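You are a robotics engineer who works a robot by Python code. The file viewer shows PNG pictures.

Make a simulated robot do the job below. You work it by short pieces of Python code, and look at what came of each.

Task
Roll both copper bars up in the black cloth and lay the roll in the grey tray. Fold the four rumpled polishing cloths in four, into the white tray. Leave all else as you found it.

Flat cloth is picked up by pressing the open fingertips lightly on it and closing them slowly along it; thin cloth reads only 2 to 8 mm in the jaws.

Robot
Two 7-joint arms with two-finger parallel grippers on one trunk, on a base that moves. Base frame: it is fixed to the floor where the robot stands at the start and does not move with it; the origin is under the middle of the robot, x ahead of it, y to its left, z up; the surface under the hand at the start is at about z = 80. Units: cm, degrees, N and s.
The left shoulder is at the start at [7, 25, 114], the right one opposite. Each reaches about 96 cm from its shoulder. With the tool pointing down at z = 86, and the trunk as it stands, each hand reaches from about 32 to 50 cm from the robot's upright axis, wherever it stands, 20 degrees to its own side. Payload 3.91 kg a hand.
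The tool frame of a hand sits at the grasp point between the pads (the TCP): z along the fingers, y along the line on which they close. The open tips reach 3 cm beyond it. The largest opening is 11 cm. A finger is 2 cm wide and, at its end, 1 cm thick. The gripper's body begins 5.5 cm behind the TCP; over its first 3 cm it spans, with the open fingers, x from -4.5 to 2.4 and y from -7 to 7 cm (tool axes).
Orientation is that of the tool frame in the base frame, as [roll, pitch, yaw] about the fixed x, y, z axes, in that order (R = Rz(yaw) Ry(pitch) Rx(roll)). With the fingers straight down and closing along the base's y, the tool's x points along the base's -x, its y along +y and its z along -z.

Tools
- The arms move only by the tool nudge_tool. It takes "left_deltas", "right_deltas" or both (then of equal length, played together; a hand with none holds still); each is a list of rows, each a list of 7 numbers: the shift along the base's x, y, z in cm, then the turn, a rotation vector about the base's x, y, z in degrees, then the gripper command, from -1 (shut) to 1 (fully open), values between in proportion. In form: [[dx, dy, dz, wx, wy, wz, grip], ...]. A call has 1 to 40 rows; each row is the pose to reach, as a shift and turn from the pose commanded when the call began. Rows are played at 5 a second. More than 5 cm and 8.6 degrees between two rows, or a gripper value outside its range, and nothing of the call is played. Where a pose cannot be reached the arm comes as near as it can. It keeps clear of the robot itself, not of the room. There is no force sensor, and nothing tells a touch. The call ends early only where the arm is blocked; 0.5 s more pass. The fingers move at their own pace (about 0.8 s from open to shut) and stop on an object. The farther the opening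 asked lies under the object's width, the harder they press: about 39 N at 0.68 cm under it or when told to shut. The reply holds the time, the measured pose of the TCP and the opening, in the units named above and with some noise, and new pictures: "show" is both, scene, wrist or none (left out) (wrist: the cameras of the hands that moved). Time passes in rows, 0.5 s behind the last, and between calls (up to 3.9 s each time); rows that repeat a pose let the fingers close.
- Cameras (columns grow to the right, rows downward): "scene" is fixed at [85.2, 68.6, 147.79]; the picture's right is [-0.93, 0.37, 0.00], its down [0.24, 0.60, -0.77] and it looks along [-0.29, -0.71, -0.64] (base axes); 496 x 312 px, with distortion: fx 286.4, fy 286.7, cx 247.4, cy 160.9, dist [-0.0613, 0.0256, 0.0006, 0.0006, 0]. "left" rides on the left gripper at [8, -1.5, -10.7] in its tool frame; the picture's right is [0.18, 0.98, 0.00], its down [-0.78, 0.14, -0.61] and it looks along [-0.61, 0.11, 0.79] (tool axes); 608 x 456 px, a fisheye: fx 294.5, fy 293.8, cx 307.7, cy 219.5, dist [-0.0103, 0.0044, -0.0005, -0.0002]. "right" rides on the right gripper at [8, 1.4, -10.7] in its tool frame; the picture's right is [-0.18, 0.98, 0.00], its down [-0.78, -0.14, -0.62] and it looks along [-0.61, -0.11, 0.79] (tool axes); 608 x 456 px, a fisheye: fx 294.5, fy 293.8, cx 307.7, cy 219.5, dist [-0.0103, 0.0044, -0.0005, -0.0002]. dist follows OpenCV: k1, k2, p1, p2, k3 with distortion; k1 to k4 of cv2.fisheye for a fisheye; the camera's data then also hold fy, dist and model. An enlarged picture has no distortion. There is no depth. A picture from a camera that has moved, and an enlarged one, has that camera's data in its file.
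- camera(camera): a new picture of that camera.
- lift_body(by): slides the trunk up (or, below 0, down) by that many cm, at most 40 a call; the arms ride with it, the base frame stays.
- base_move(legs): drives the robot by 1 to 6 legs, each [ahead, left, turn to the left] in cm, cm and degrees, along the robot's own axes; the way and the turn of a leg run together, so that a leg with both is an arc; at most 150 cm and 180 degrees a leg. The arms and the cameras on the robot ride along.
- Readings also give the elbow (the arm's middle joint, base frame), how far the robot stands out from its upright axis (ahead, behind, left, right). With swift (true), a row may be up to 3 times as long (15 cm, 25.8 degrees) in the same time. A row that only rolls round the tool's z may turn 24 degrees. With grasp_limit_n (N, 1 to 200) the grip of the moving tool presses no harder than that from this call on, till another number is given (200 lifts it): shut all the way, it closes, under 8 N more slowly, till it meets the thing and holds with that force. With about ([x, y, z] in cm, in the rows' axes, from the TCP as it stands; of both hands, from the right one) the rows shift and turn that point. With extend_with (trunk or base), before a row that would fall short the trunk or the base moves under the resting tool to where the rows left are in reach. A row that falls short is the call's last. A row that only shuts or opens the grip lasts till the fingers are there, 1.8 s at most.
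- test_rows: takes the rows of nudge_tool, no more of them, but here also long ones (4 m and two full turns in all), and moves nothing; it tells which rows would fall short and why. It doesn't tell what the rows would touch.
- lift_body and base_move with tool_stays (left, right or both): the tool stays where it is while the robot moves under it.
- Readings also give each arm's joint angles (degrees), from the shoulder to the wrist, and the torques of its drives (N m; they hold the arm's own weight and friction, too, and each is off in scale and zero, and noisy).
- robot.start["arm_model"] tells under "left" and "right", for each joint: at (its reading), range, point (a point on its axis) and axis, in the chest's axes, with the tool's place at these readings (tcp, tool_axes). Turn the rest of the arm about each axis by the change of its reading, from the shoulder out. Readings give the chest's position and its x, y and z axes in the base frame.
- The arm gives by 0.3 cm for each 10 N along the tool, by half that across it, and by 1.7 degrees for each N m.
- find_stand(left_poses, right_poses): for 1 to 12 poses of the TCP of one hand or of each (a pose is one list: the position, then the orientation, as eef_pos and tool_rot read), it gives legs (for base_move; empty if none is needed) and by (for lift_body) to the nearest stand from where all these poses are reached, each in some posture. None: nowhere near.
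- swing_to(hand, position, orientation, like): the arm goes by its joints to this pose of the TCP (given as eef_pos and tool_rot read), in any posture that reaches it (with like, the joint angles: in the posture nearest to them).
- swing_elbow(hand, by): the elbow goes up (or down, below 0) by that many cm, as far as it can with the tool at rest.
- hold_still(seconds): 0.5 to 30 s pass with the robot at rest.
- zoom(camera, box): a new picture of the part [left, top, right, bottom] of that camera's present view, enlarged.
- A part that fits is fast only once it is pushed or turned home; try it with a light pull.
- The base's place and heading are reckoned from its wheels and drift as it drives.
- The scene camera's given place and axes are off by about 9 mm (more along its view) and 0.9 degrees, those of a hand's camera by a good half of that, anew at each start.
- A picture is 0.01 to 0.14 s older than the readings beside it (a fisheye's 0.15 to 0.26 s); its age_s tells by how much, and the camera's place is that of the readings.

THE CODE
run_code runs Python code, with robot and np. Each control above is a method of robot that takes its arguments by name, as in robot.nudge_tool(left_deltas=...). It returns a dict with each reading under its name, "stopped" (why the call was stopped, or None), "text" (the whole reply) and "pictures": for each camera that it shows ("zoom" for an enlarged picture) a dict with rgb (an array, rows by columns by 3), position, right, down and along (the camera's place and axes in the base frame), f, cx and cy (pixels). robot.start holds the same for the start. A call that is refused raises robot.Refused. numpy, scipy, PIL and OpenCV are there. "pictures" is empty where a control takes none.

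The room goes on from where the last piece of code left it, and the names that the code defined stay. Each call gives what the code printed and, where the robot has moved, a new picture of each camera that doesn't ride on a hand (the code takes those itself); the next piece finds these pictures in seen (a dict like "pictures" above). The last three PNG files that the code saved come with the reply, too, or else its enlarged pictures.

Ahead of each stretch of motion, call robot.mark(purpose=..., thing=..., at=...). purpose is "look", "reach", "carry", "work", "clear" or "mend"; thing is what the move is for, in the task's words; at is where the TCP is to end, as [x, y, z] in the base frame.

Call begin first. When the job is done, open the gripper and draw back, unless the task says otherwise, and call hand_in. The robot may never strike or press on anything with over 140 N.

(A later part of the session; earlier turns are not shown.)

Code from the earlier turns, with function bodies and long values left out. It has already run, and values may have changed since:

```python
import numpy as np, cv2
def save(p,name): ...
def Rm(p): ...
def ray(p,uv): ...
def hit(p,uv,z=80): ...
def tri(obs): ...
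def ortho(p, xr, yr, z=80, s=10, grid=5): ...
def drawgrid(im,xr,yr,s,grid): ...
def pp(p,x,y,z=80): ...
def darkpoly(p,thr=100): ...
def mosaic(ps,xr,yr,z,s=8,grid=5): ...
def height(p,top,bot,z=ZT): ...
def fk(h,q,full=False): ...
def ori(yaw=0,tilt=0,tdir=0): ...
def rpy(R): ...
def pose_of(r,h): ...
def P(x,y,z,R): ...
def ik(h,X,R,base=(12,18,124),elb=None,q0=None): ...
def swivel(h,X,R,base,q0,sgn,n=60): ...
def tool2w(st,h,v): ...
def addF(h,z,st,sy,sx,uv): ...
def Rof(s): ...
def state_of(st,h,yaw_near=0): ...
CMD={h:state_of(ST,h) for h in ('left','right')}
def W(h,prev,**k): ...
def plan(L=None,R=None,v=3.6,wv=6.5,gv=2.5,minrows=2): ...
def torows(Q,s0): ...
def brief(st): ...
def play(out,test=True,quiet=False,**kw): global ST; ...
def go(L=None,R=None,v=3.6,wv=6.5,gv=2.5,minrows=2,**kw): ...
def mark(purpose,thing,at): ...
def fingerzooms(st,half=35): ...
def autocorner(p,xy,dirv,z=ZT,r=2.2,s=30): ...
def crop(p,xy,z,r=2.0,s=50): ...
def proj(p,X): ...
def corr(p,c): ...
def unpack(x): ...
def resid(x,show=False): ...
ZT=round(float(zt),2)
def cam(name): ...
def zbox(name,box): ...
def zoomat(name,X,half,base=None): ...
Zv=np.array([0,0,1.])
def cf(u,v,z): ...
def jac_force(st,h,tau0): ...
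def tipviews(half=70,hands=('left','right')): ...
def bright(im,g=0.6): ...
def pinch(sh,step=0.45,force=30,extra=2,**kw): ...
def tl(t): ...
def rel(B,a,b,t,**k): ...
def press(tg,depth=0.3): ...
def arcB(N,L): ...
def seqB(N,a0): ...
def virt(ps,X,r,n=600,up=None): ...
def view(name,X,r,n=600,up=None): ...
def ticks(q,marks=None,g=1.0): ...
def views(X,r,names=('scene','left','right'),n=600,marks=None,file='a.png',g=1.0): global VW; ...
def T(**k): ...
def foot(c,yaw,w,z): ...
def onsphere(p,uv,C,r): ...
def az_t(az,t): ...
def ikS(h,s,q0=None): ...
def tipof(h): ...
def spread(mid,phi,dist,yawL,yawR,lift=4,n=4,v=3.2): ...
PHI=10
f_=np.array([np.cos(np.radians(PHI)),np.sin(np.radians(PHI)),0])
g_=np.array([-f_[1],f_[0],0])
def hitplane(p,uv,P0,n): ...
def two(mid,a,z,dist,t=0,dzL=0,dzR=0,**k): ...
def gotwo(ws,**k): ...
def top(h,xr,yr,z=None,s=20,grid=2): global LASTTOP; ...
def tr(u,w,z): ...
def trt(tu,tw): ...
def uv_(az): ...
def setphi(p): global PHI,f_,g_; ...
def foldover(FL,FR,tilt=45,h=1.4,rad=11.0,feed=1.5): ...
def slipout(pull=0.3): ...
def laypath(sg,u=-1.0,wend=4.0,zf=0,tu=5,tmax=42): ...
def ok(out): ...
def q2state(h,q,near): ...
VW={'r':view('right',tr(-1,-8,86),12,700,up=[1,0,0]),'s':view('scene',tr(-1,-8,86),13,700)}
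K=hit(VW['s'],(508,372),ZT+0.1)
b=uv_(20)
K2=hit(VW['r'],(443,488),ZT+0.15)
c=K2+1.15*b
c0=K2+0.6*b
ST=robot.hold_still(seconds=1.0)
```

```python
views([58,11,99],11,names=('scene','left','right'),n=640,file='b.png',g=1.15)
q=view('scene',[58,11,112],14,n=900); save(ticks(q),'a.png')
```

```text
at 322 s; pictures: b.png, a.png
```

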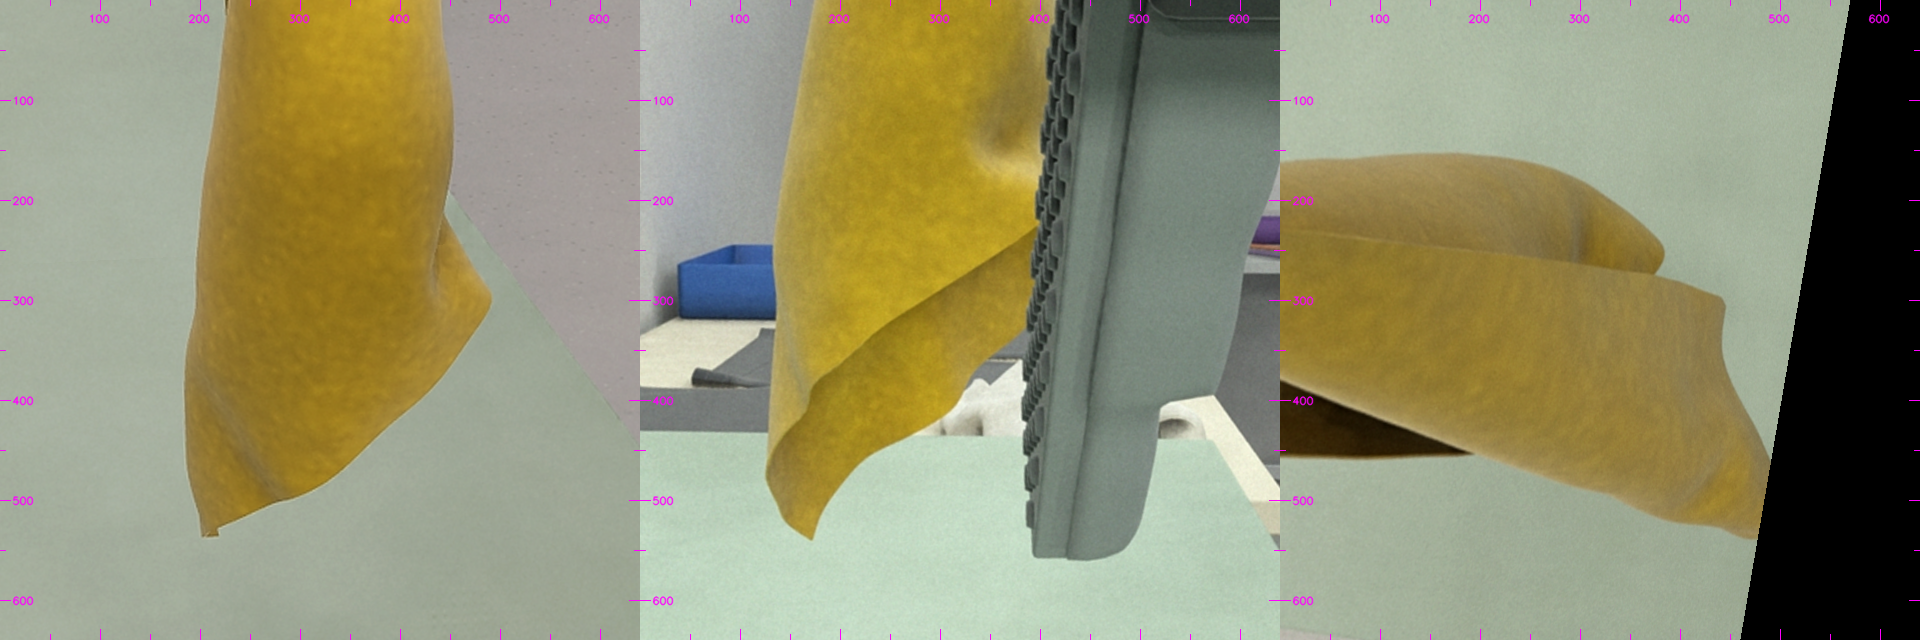

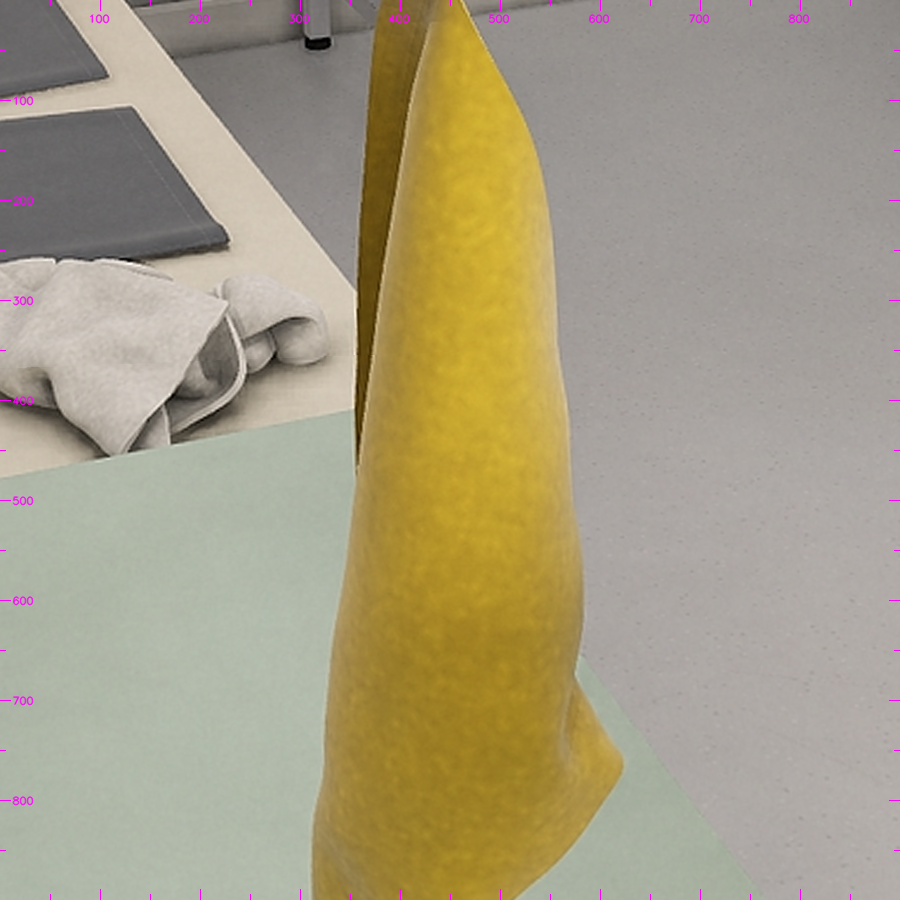

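```python
t=tipof('right'); print(t)
for r in (25,25.7,26.3): print(r,onsphere(VW['r'],(445,300),t,r).round(1))
print('bottom',T(s=(210,537),l=(172,540)))
for uv,r in (((440,350),25.9),((465,420),26.3),((490,465),27),((384,250),30),((384,250),33)): print(uv,onsphere(VW['r'],uv,t,r).round(1))
print(hitplane(VW['s'],(492,297),np.array([0,12.,0]),np.array([0,1.,0])),hitplane(VW['s'],(492,297),np.array([0,9.,0]),np.array([0,1.,0])))
q=view('right',[59,7,103],7,n=900); save(ticks(q,g=1.3),'a.png')
```

```text
[ 58.          10.77645714 127.10222252]
25 [ 58.4   6.  102.6]
25.7 [ 58.5   6.2 101.8]
26.3 [ 58.5   6.3 101.2]
[62.95 12.22 91.68] miss [0.15 0.15]
bottom [62.95339471 12.22109161 91.6828697 ]
(440, 350) [ 56.9   6.4 101.6]
(465, 420) [ 54.8   5.6 101.5]
(490, 465) [ 53.4   4.9 101.2]
(384, 250) [60.5  9.1 97.3]
(384, 250) [60.8  9.8 94.2]
[51.81174001 12.         98.69309635] [50.05027071  9.         96.08410267]
at 322 s; pictures: a.png
```

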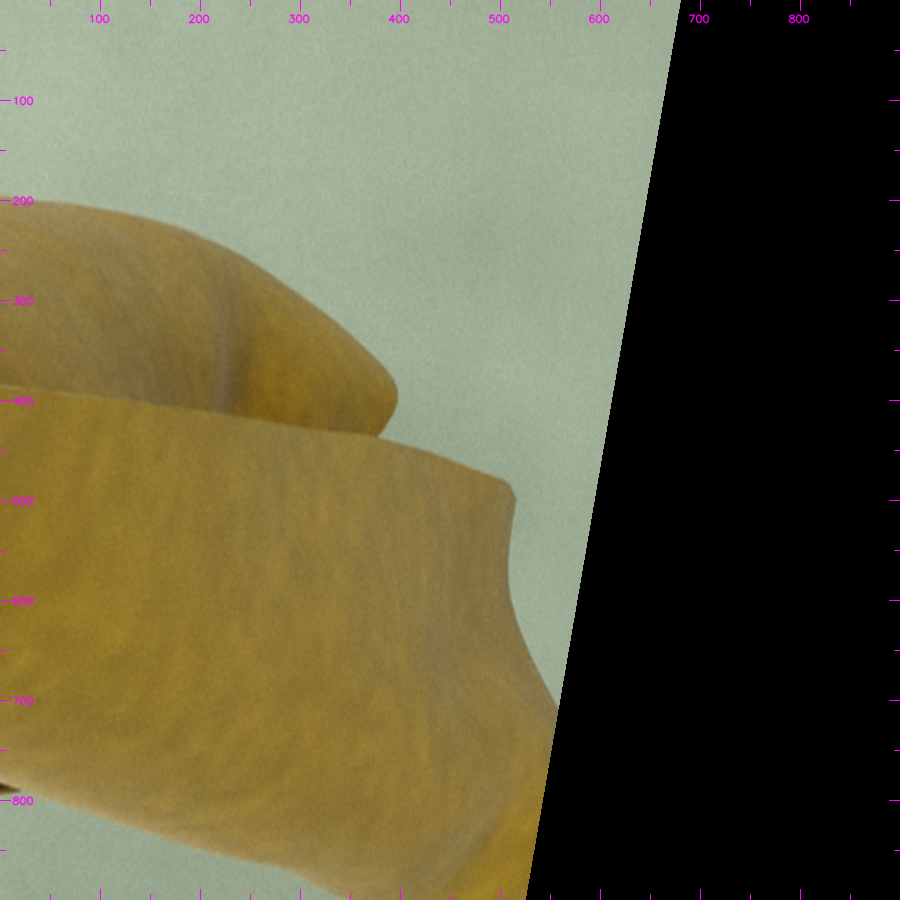

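```python
print([j['range'] for j in robot.start['arm_model']['right']['joints']] if 'joints' in robot.start['arm_model']['right'] else robot.start['arm_model']['right'])
setphi(0)
def seqR(yw,mid=[57,25,114.5]):
    R_=[dict(tip=[58,10.8,127],yaw=185,tx=0,ty=15),dict(tip=two(mid,0,114.5,25.2)[1]['tip'],yaw=yw,tx=0,ty=0)]
    R_+=[two(mid,a,z,25)[1] for a,z in ((.6,112.6),(5.5,109.3),(11.3,103.6),(16.5,98))]
    F=np.array([mid[0],mid[1],85.1])-12*g_+2*f_
    for a,z,t in ((7.3,9.7,13),(3,6.2,29),(0.6,3,42),(0,1.4,45),(-3.8,1.8,45),(-5,5.4,32)): R_.append(dict(tip=F+a*f_+z*Zv,**az_t(PHI,t)))
    return R_
for yw in (240,255,270):
    print(yw,ok(plan(R=seqR(yw))))
    s=CMD['right'].copy(); q=ST['right_joint angles']; o=[]
    for k in seqR(yw):
        s=W('right',s,**k); r=ikS('right',s,q); q=r[0] if isinstance(r,tuple) else r; o.append(int(q[6]))
    print(o)
```

```text
{'at': [101.88, 1.53, 88.65, 92.25, -101.54, -91.08, -93.91], 'range': [[-66.0, 170.0], [-23.0, 147.0], [-147.0, 147.0], [2.0, 144.0], [-164.0, 164.0], [-115.0, 115.0], [-172.0, 172.0]], 'point': [[6.51, -17.42, 0.06], [6.51, -24.98, 0.07], [18.23, -25.3, 2.59], [45.54, -28.05, 8.5], [46.67, -39.99, 9.03], [44.92, -65.09, 9.27], [44.98, -65.04, 3.77]], 'axis': [[0.0, -1.0, 0.0001], [0.2101, -0.0001, -0.9777], [0.9773, -0.0267, 0.21], [0.2094, -0.0237, -0.9775], [-0.0694, -0.9975, 0.0093], [-0.9975, 0.0693, -0.0106], [0.0113, 0.0089, -0.9999]], 'slides': [False, False, False, False, False, False, False], 'tcp': [45.13, -64.92, -9.73], 'tool_axes': [[-0.9999, 0.001, -0.0113], [0.0009, 1.0, 0.0089], [0.0113, 0.0089, -0.9999]]}
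240 every row is in reach
[-98, -148, -149, -157, -167, -172, -154, -136, -126, -123, -120, -126]
255 right hand would fall short: row 26, 27, 28, 29, 30, 31, 32 (row 26: joint 7 at its end (1 is at the shoulder); short by 0.3 cm and 0.0 degrees; another posture of the arm reaches the last pose; with extend_with the robot looks for a place from which the rows are in reach)
[-98, -163, -164, -172, -172, -172, -166, -145, -133, -130, -127, -134]
270 right hand would fall short: row 23, 24, 25, 26, 27, 28, 29, 30, 31 (row 23: joint 6, 7 at its end (1 is at the shoulder); short by 0.7 cm and 2.0 degrees; another posture of the arm reaches the last pose; with extend_with the robot looks for a place from which the rows are in reach)
[-98, -172, -172, -172, -172, -172, -172, -141, -124, -121, -117, -128]
at 322 s; pictures: scene
```

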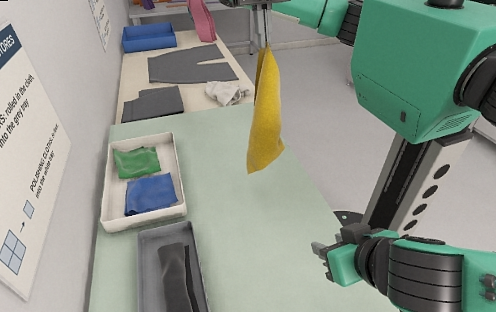

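```python
def grasp_state(h,C,az,tilt=70,off=(0.7,0,1.1),back=0,w=2.6,yaw=None):
    k=dict(yaw=az if yaw is None else yaw,**az_t(az,tilt)); R=Rof([0,0,0,k['yaw'],k['tx'],k['ty']])
    return dict(p=np.array(C,float)-R.apply([off[0],off[1],off[2]+back]),w=w,**k)
Cexp=np.array([62.3,12,101.8])
g1=grasp_state('left',Cexp,-80,back=13,w=3.0); print(g1)
mark('reach','yellow polishing cloth',g1['p'])
t=tipof('right')
go(L=[dict(p=[60,36,106],yaw=-85,**az_t(-85,58),w=3.5),g1],R=[dict(tip=t,yaw=140),dict(tip=t,yaw=188)],wv=6)
ST=robot.hold_still(seconds=1.0)
views([60,12,102],9,names=('scene','left','right'),n=640,file='b.png',g=1.15)
```

```text
{'p': array([ 60.04079347,  24.81259689, 107.28026886]), 'w': 3.0, 'yaw': -80, 'tx': np.float64(12.155372436685129), 'ty': np.float64(-68.93654271085457)}
rows 18
L at [59.95, 24.89, 107.39, -79.99, 12.28, -68.81, 3.04] err [-0.09, 0.08, 0.11, 0.01, 0.13, 0.12] q [88, 58, -104, 126, 131, -13, -55] elb [42, 75, 122]
R at [57.95, 9.9, 129.99, 187.89, 0.16, 15.06, 0.16] err [-0.05, -0.1, -0.01, -0.11, 0.16, 0.06] q [101, 32, -63, 110, 113, -101, -103] elb [53, -28, 131]
t 326.1 stopped None chest z 123.73
at 328 s; pictures: scene, b.png
```

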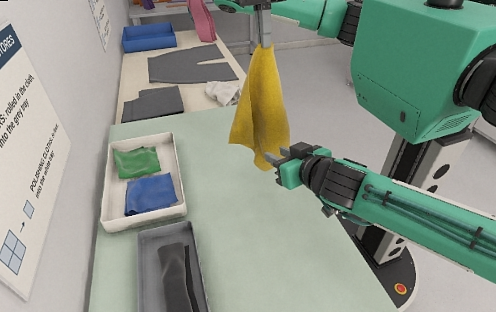

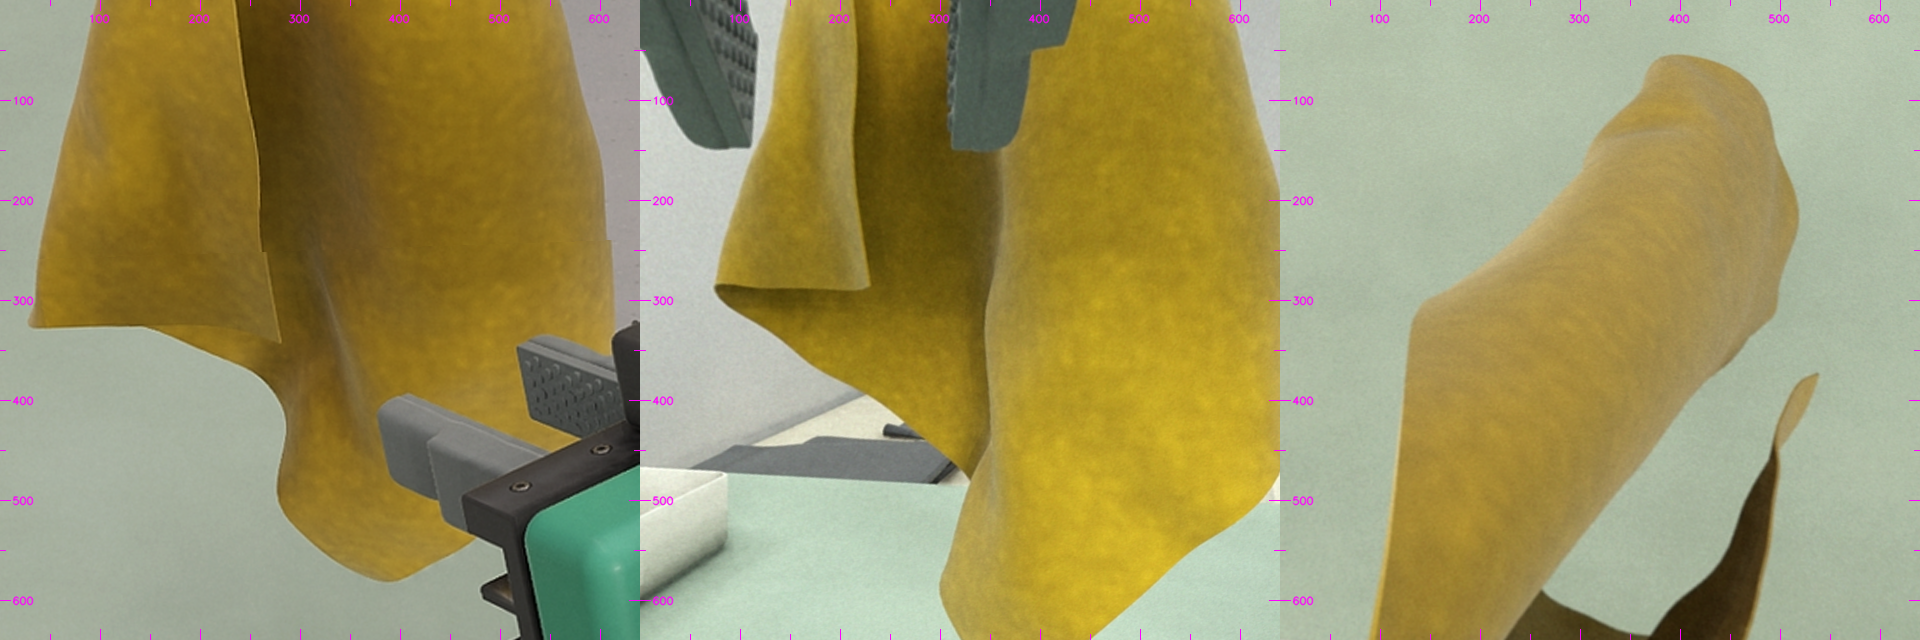

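```python
views([61,11.5,102],6,names=('scene','left','right'),n=640,file='b.png',g=1.3)
```

```text
at 328 s; pictures: b.png
```

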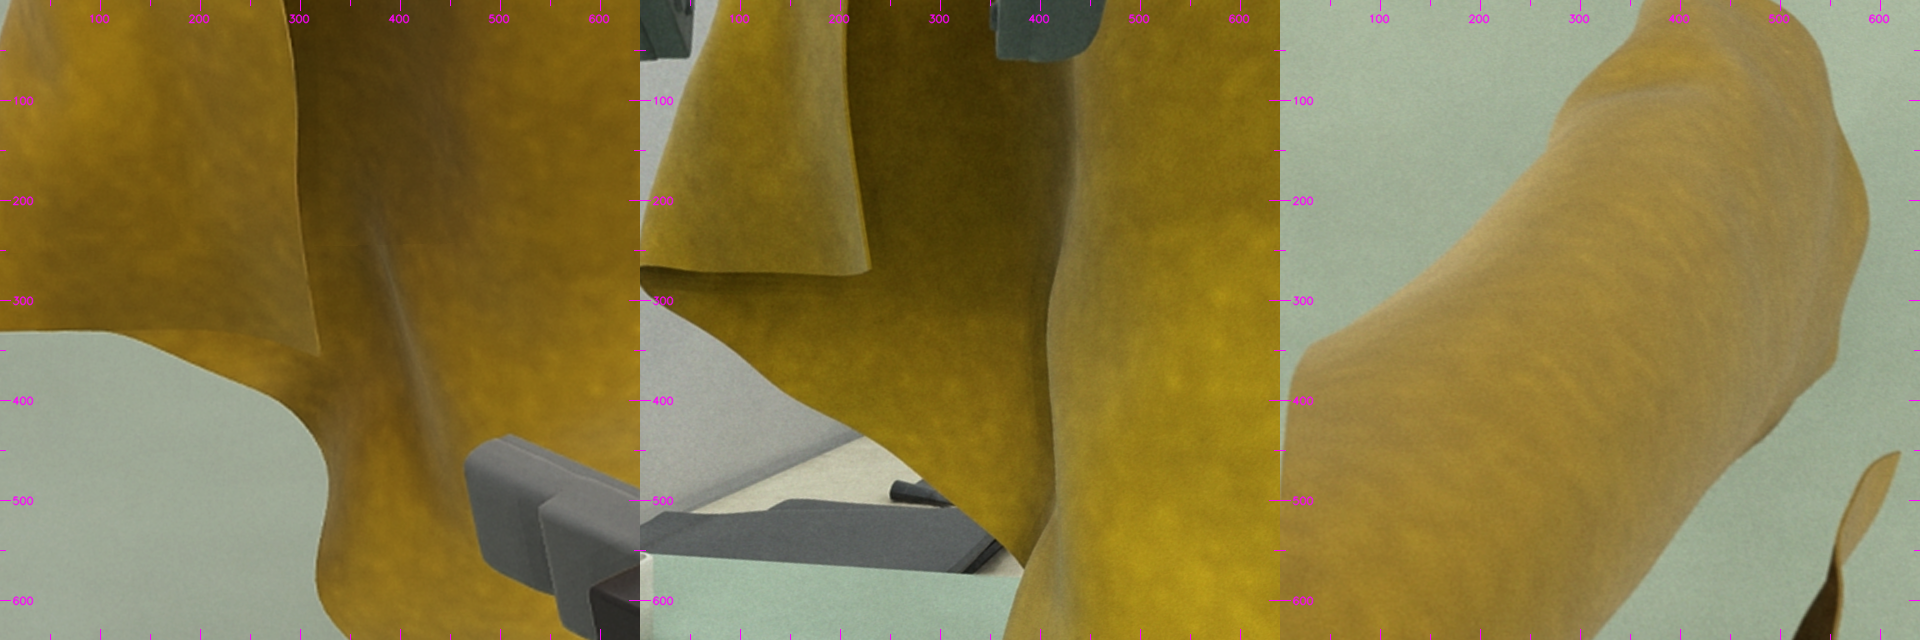

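```python
C=T(s=(319,356),l=(231,270)); print(np.linalg.norm(C-tipof('right')), proj(VW['r'],C))
print(onsphere(VW['r'],(620,453),tipof('right'),25.5))
views(C+[1,-1,1],8,names=('scene','left','right'),n=640,file='b.png',g=1.3,marks={'C':C})
```

```text
[ 62.07  13.87 103.03] miss [0.08 0.08]
24.605087923206916 [184.51200774 266.5574537 ]
[ 58.61879975   5.89278417 102.08189428]
at 328 s; pictures: b.png
```

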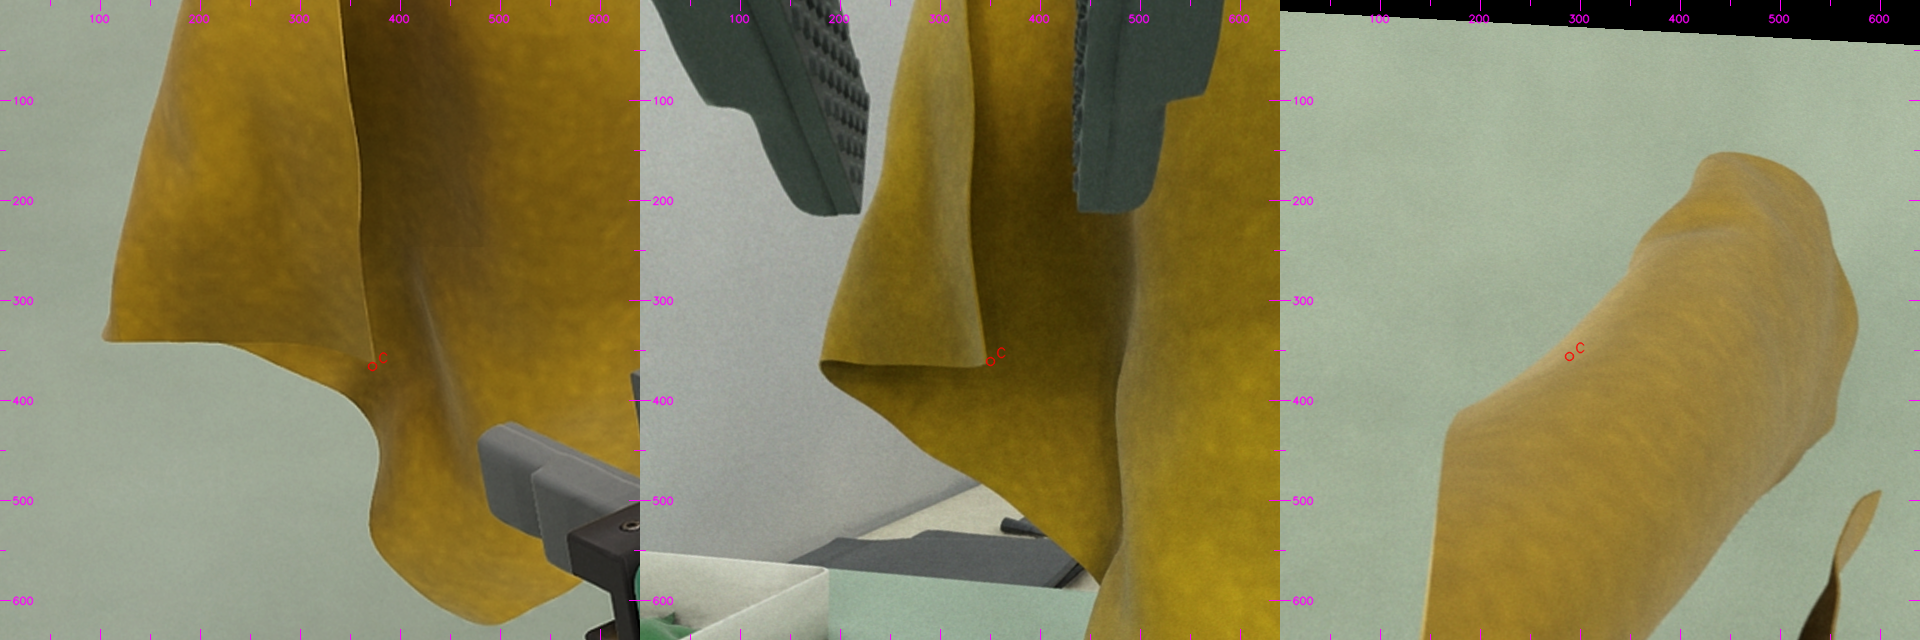

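```python
Fo=T(s=(103,335),l=(180,367))
for uv in ((372,365),(340,352),(300,345),(250,342),(200,341),(150,341)): print(uv,hit(VW['s'],uv,102.95).round(1), proj(VW['l'],hit(VW['s'],uv,102.95)).round())
for uv in ((360,250),(358,150),(345,30)):
    best=min(((abs(proj(VW['l'],hitplane(VW['s'],uv,np.array([0,y,0]),np.array([0,1.,0])))[0]-333),y) for y in np.arange(10,20,0.1)))
    X=hitplane(VW['s'],uv,np.array([0,best[1],0]),np.array([0,1.,0])); print(X.round(1),proj(VW['l'],X).round())
```

```text
[ 67.96  10.04 102.83] miss [0.11 0.11]
(372, 365) [ 62.   13.7 103. ] [353. 364.]
(340, 352) [ 62.6  12.9 103. ] [339. 364.]
(300, 345) [ 63.4  12.3 103. ] [314. 363.]
(250, 342) [ 64.5  11.7 103. ] [278. 362.]
(200, 341) [ 65.7  11.2 103. ] [243. 362.]
(150, 341) [ 66.9  10.8 103. ] [209. 361.]
[ 62.5  14.  106.7] [332. 205.]
[ 62.5  13.8 109.5] [334.  92.]
[ 62.6  13.3 112.6] [333. -26.]
at 328 s; pictures: none, as the robot has not moved
```

```python
print(VW['l']['position'])
for y in (12,14,16,18): print(hitplane(VW['l'],(480,360),np.array([0,y,0]),np.array([0,1.,0])).round(1),hitplane(VW['l'],(493,230),np.array([0,y,0]),np.array([0,1.,0])).round(1),hitplane(VW['s'],(490,200),np.array([0,y,0]),np.array([0,1.,0])).round(1))
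for az in (-80,-70,-62,-55):
    g=grasp_state('left',C,az); s=W('left',CMD['left'],**g); print(az,g['p'].round(1),np.round(ikS('left',s)[0] if isinstance(ikS('left',s),tuple) else ikS('left',s)))
q=view('scene',[59,13,108],14,n=900); save(ticks(q,g=1.3),'a.png')
```

```text
[ 56.70494834  36.57335055 103.46304595]
[ 59.2  12.  103. ] [ 58.9  12.  106.3] [ 58.1  12.  105.9]
[ 59.   14.  103.1] [ 58.7  14.  106. ] [ 59.1  14.  107.4]
[ 58.8  16.  103.1] [ 58.5  16.  105.8] [ 60.   16.  108.8]
[ 58.6  18.  103.1] [ 58.3  18.  105.6] [ 61.   18.  110.3]
-80 [ 61.9  14.7 104.1] [ 77.  41. -96. 118.  84. -12. -10.]
-70 [ 61.8  14.6 104.1] [  99.   35. -123.  122.  150.   18.  -62.]
-62 [ 61.7  14.6 104.1] [  99.   33. -124.  126.  160.   29.  -68.]
-55 [ 61.6  14.5 104.1] [ 101.   30. -126.  128.  164.   40.  -67.]
at 328 s; pictures: a.png
```

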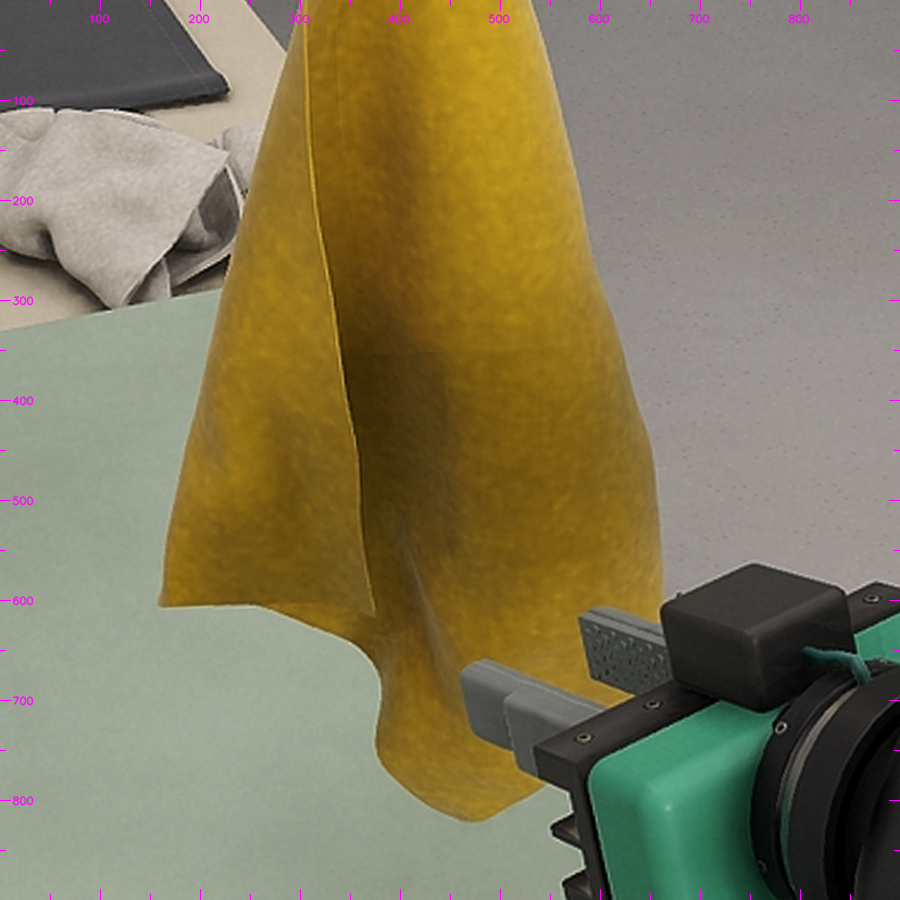

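```python
off=(0.7,-0.6,1.3)
gA_=grasp_state('left',C,-80,off=off,back=5,w=2.9); gB_=grasp_state('left',C,-80,off=off,w=2.9)
mark('reach','yellow polishing cloth',gB_['p'])
go(L=[dict(**gA_,v=2.5),dict(**gB_,v=1.5)])
views(C,4,names=('scene','left'),n=800,file='b.png',g=1.3,marks={'C':C})
```

```text
rows 7
L at [62.38, 15.0, 104.19, -80.06, 12.19, -69.03, 2.96] err [-0.11, 0.06, 0.05, -0.06, 0.03, -0.1] q [92, 39, -113, 118, 134, 0, -54] elb [51, 66, 124]
R at [57.95, 9.91, 129.99, 187.87, 0.06, 15.04, 0.16] err [-0.05, -0.09, -0.01, -0.13, 0.06, 0.04] q [102, 32, -63, 110, 113, -102, -102] elb [53, -27, 131]
t 329.9 stopped None chest z 123.56
at 330 s; pictures: scene, b.png
```

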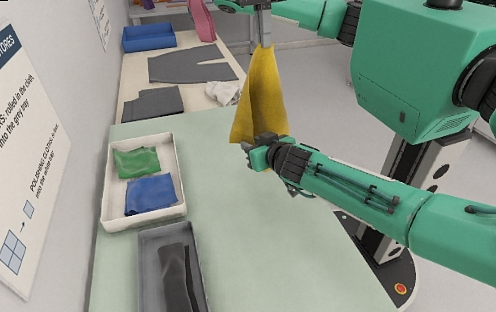

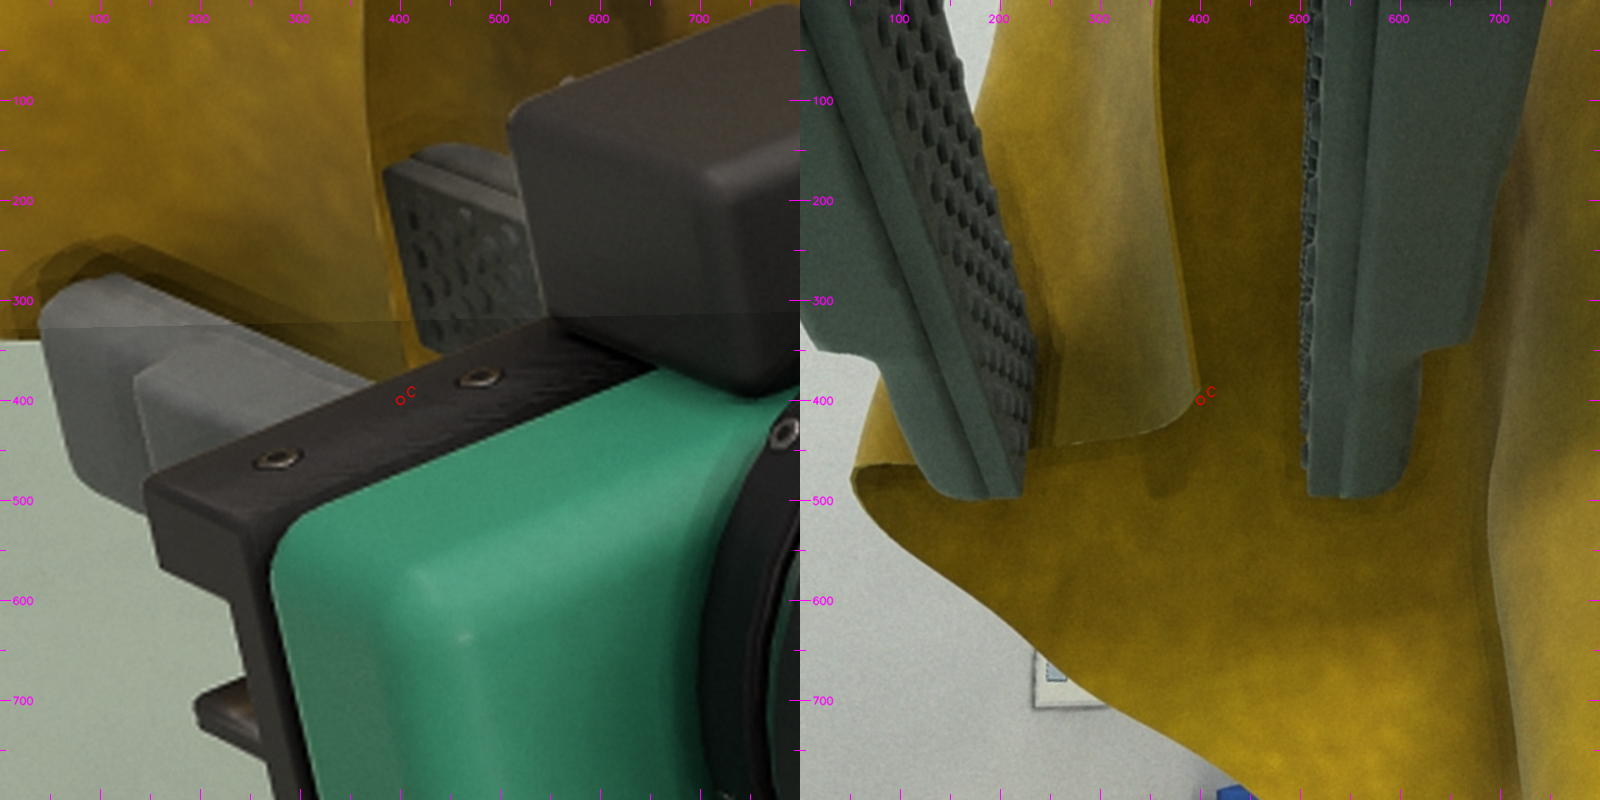

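```python
R_=Rof(CMD['left'])
pinch({'left':R_.apply([0,0.15,0.1])},step=0.8,force=30,extra=2)
views(C,4,names=('left',),n=600,file='b.png',g=1.3)
print(np.linalg.norm(tipof('left')-tipof('right')))
```

```text
rows 5
L at [62.58, 15.01, 104.16, -80.02, 11.89, -69.09, 0.16] err [-0.08, 0.13, 0.06, -0.02, -0.27, -0.15] q [92, 40, -113, 118, 134, 0, -54] elb [51, 66, 124]
R at [57.94, 9.92, 130.0, 187.87, 0.06, 15.04, 0.16] err [-0.06, -0.08, 0.0, -0.13, 0.06, 0.04] q [102, 32, -63, 110, 113, -102, -102] elb [53, -27, 131]
t 332.3 stopped None chest z 123.56
24.606078637893308
at 333 s; pictures: scene, b.png
```

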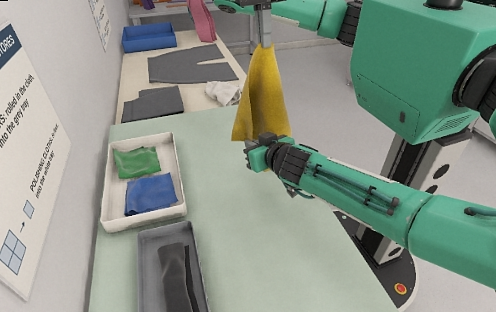

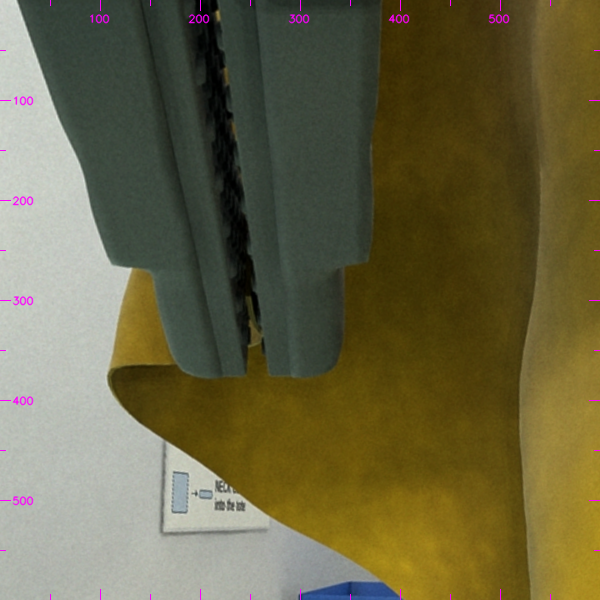

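```python
setphi(0); mid=[57,25,114.5]
mark('work','yellow polishing cloth',[57,37.5,117.5])
spread(mid,0,25.0,-90,240)
ST=robot.hold_still(seconds=0.5)
views([57,25,102],20,names=('scene',),n=900,file='b.png',g=1.1)
```

```text
rows 13
L at [56.88, 37.68, 117.54, -90.0, -0.0, -0.2, 0.16] err [-0.12, 0.18, 0.04, -0.0, -0.0, -0.2] q [139, 45, -125, 124, 119, -75, -25] elb [39, 70, 145]
R at [56.91, 12.45, 117.49, 239.9, -0.04, 0.14, 0.16] err [-0.09, -0.05, -0.01, -0.1, -0.04, 0.14] q [100, 27, -80, 116, 104, -99, -150] elb [55, -24, 130]
t 336.2 stopped None chest z 123.72
at 337 s; pictures: scene, b.png
```

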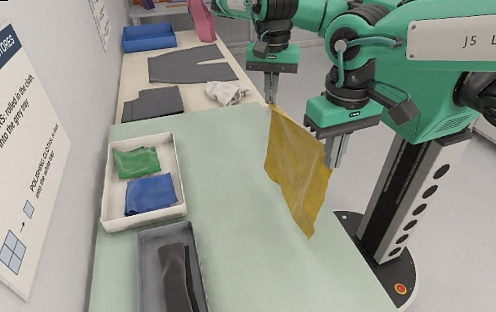

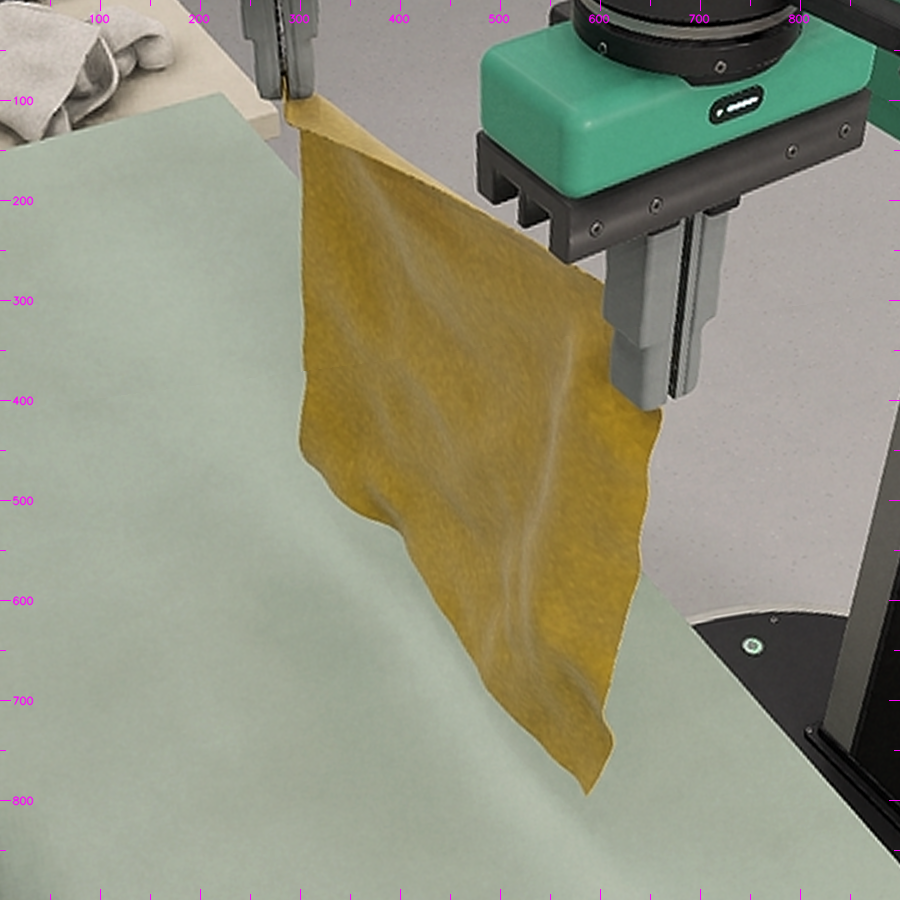

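```python
views([57,14,90],8,names=('scene','left','right'),n=640,file='b.png',g=1.2)
save(np.hstack([cam('left')['rgb'],cam('right')['rgb']]),'a.png')
```

```text
at 337 s; pictures: b.png, a.png
```

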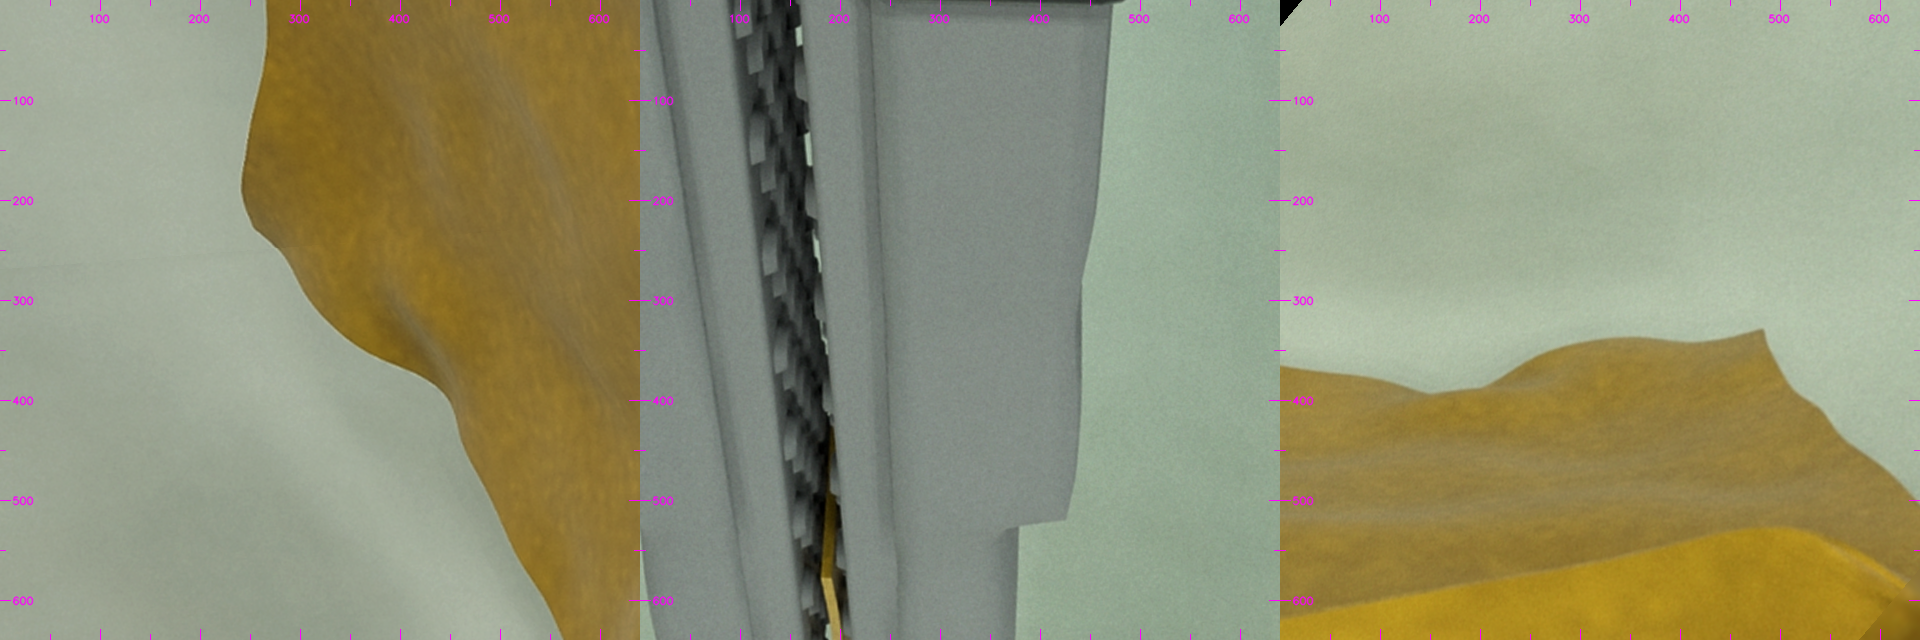

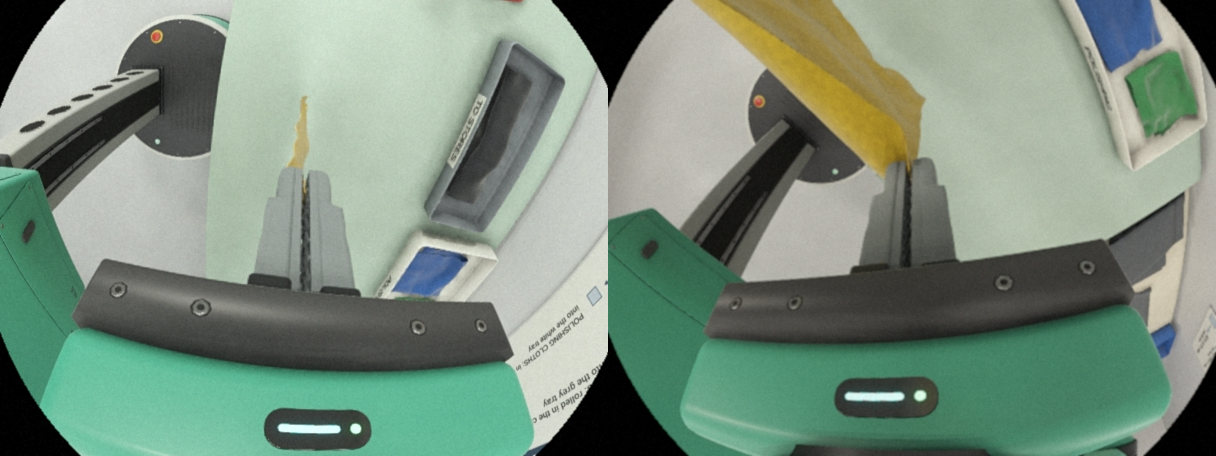

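```python
mark('work','yellow polishing cloth',[73.5,37.5,101])
ws=[two(mid,.6,112.6,25),two(mid,5.5,109.3,25),two(mid,11.3,103.6,25),two(mid,16.5,98,25)]
ws[2][1]['yaw']=238; ws[3][1]['yaw']=236
gotwo(ws,v=2)
a=top('scene',(50,78),(6,44),s=22); b_=top('right',(50,78),(6,24),s=22); c_=top('left',(50,78),(28,44),s=22)
save(np.hstack([a,c_,b_]),'a.png')
```

```text
rows 14
L at [73.4, 37.62, 100.99, -90.1, 0.0, 0.2, 0.16] err [-0.1, 0.12, -0.01, -0.1, 0.0, 0.2] q [110, 35, -123, 97, 104, -67, -36] elb [51, 64, 134]
R at [73.43, 12.49, 100.98, 235.9, -0.03, -0.22, 0.16] err [-0.07, -0.01, -0.02, -0.1, -0.03, -0.22] q [87, 22, -91, 89, 87, -88, -169] elb [57, -21, 122]
t 341.3 stopped None chest z 123.8
at 341 s; pictures: scene, a.png
```

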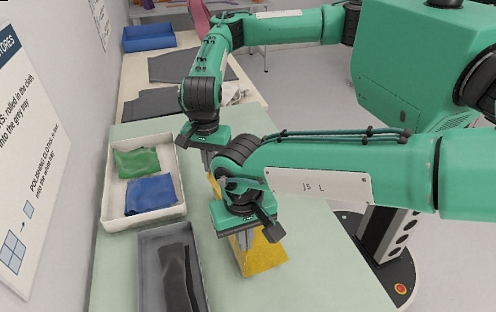

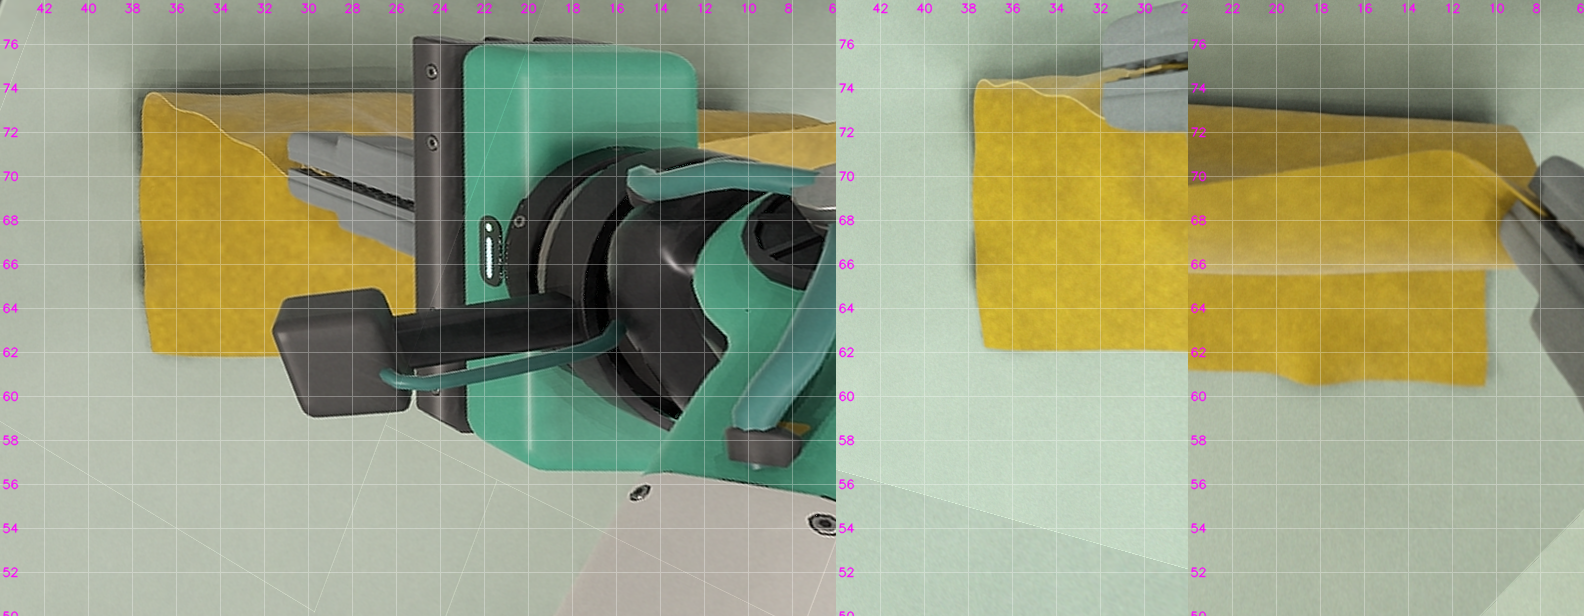

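```python
def foldover2(FL,FR,yL=None,yR=None,tilt=45,h=1.4,rad=11.0,feed=1.5):
    Ls=[];Rs=[]
    for F,o,zt,hh,yw in ((FL,Ls,84.8,'left',yL),(FR,Rs,85.12,'right',yR)):
        F=np.array([F[0],F[1],zt]); y0=CMD[hh][3]; yw=y0 if yw is None else yw
        if feed: o.append(dict(tip=tipof(hh)+feed*(1.1*f_-Zv),v=1.5))
        for a,z,t in ((rad*0.66,rad*0.88,0.3),(rad*0.28,rad*0.56,0.65),(rad*0.06,3.0,0.93)):
            o.append(dict(tip=F+a*f_+z*Zv,yaw=y0+(yw-y0)*t,**az_t(PHI,tilt*t)))
        o.append(dict(tip=F+h*Zv,yaw=yw,**az_t(PHI,tilt),v=1))
    return dict(L=Ls,R=Rs,v=2.2)
setphi(-1.5)
Cc=np.array([62.2,37.3,ZT]); Bc=np.array([60.5,10.5,ZT])
FL=Cc+3.0*f_-0.6*g_; FR=Bc+3.7*f_+1.4*g_; print(FL,FR,np.linalg.norm(FL-FR))
k=foldover2(FL,FR,yL=-91.5,yR=262); print(ok(plan(**k)))
```

```text
[65.18326581 36.62167476 84.96      ] [64.23537983 11.80266555 84.96      ] 24.837103417693378
every row is in reach
at 341 s; pictures: scene
```

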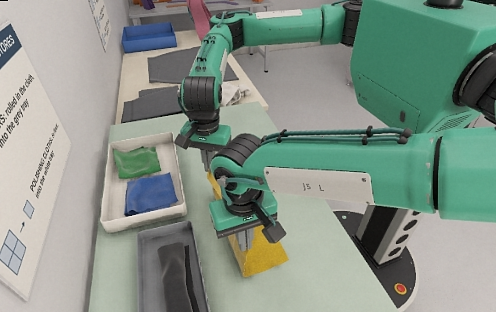

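```python
mark('work','yellow polishing cloth',FL+[-2.1,0,3.4])
go(**k)
a=top('scene',(56,80),(6,44),s=22); b_=top('right',(56,80),(6,26),s=22); c_=top('left',(56,80),(28,44),s=22)
save(np.hstack([a,c_,b_]),'a.png')
save(np.hstack([ticks(view('left',FL,6,n=700)),ticks(view('right',FR,6,n=700))]),'b.png')
```

```text
rows 13
L at [62.9, 36.83, 88.4, -91.5, 44.98, -1.18, 0.16] err [-0.16, 0.15, 0.08, 0.0, -0.0, 0.0] q [84, 45, -125, 128, 12, -71, 20] elb [48, 70, 120]
R at [62.04, 11.79, 88.62, 262.01, 44.77, -1.13, 0.16] err [-0.07, -0.07, -0.02, 0.01, -0.21, 0.04] q [78, 23, -116, 121, 21, -87, -149] elb [55, -22, 115]
t 345.0 stopped None chest z 123.71
at 345 s; pictures: scene, a.png, b.png
```

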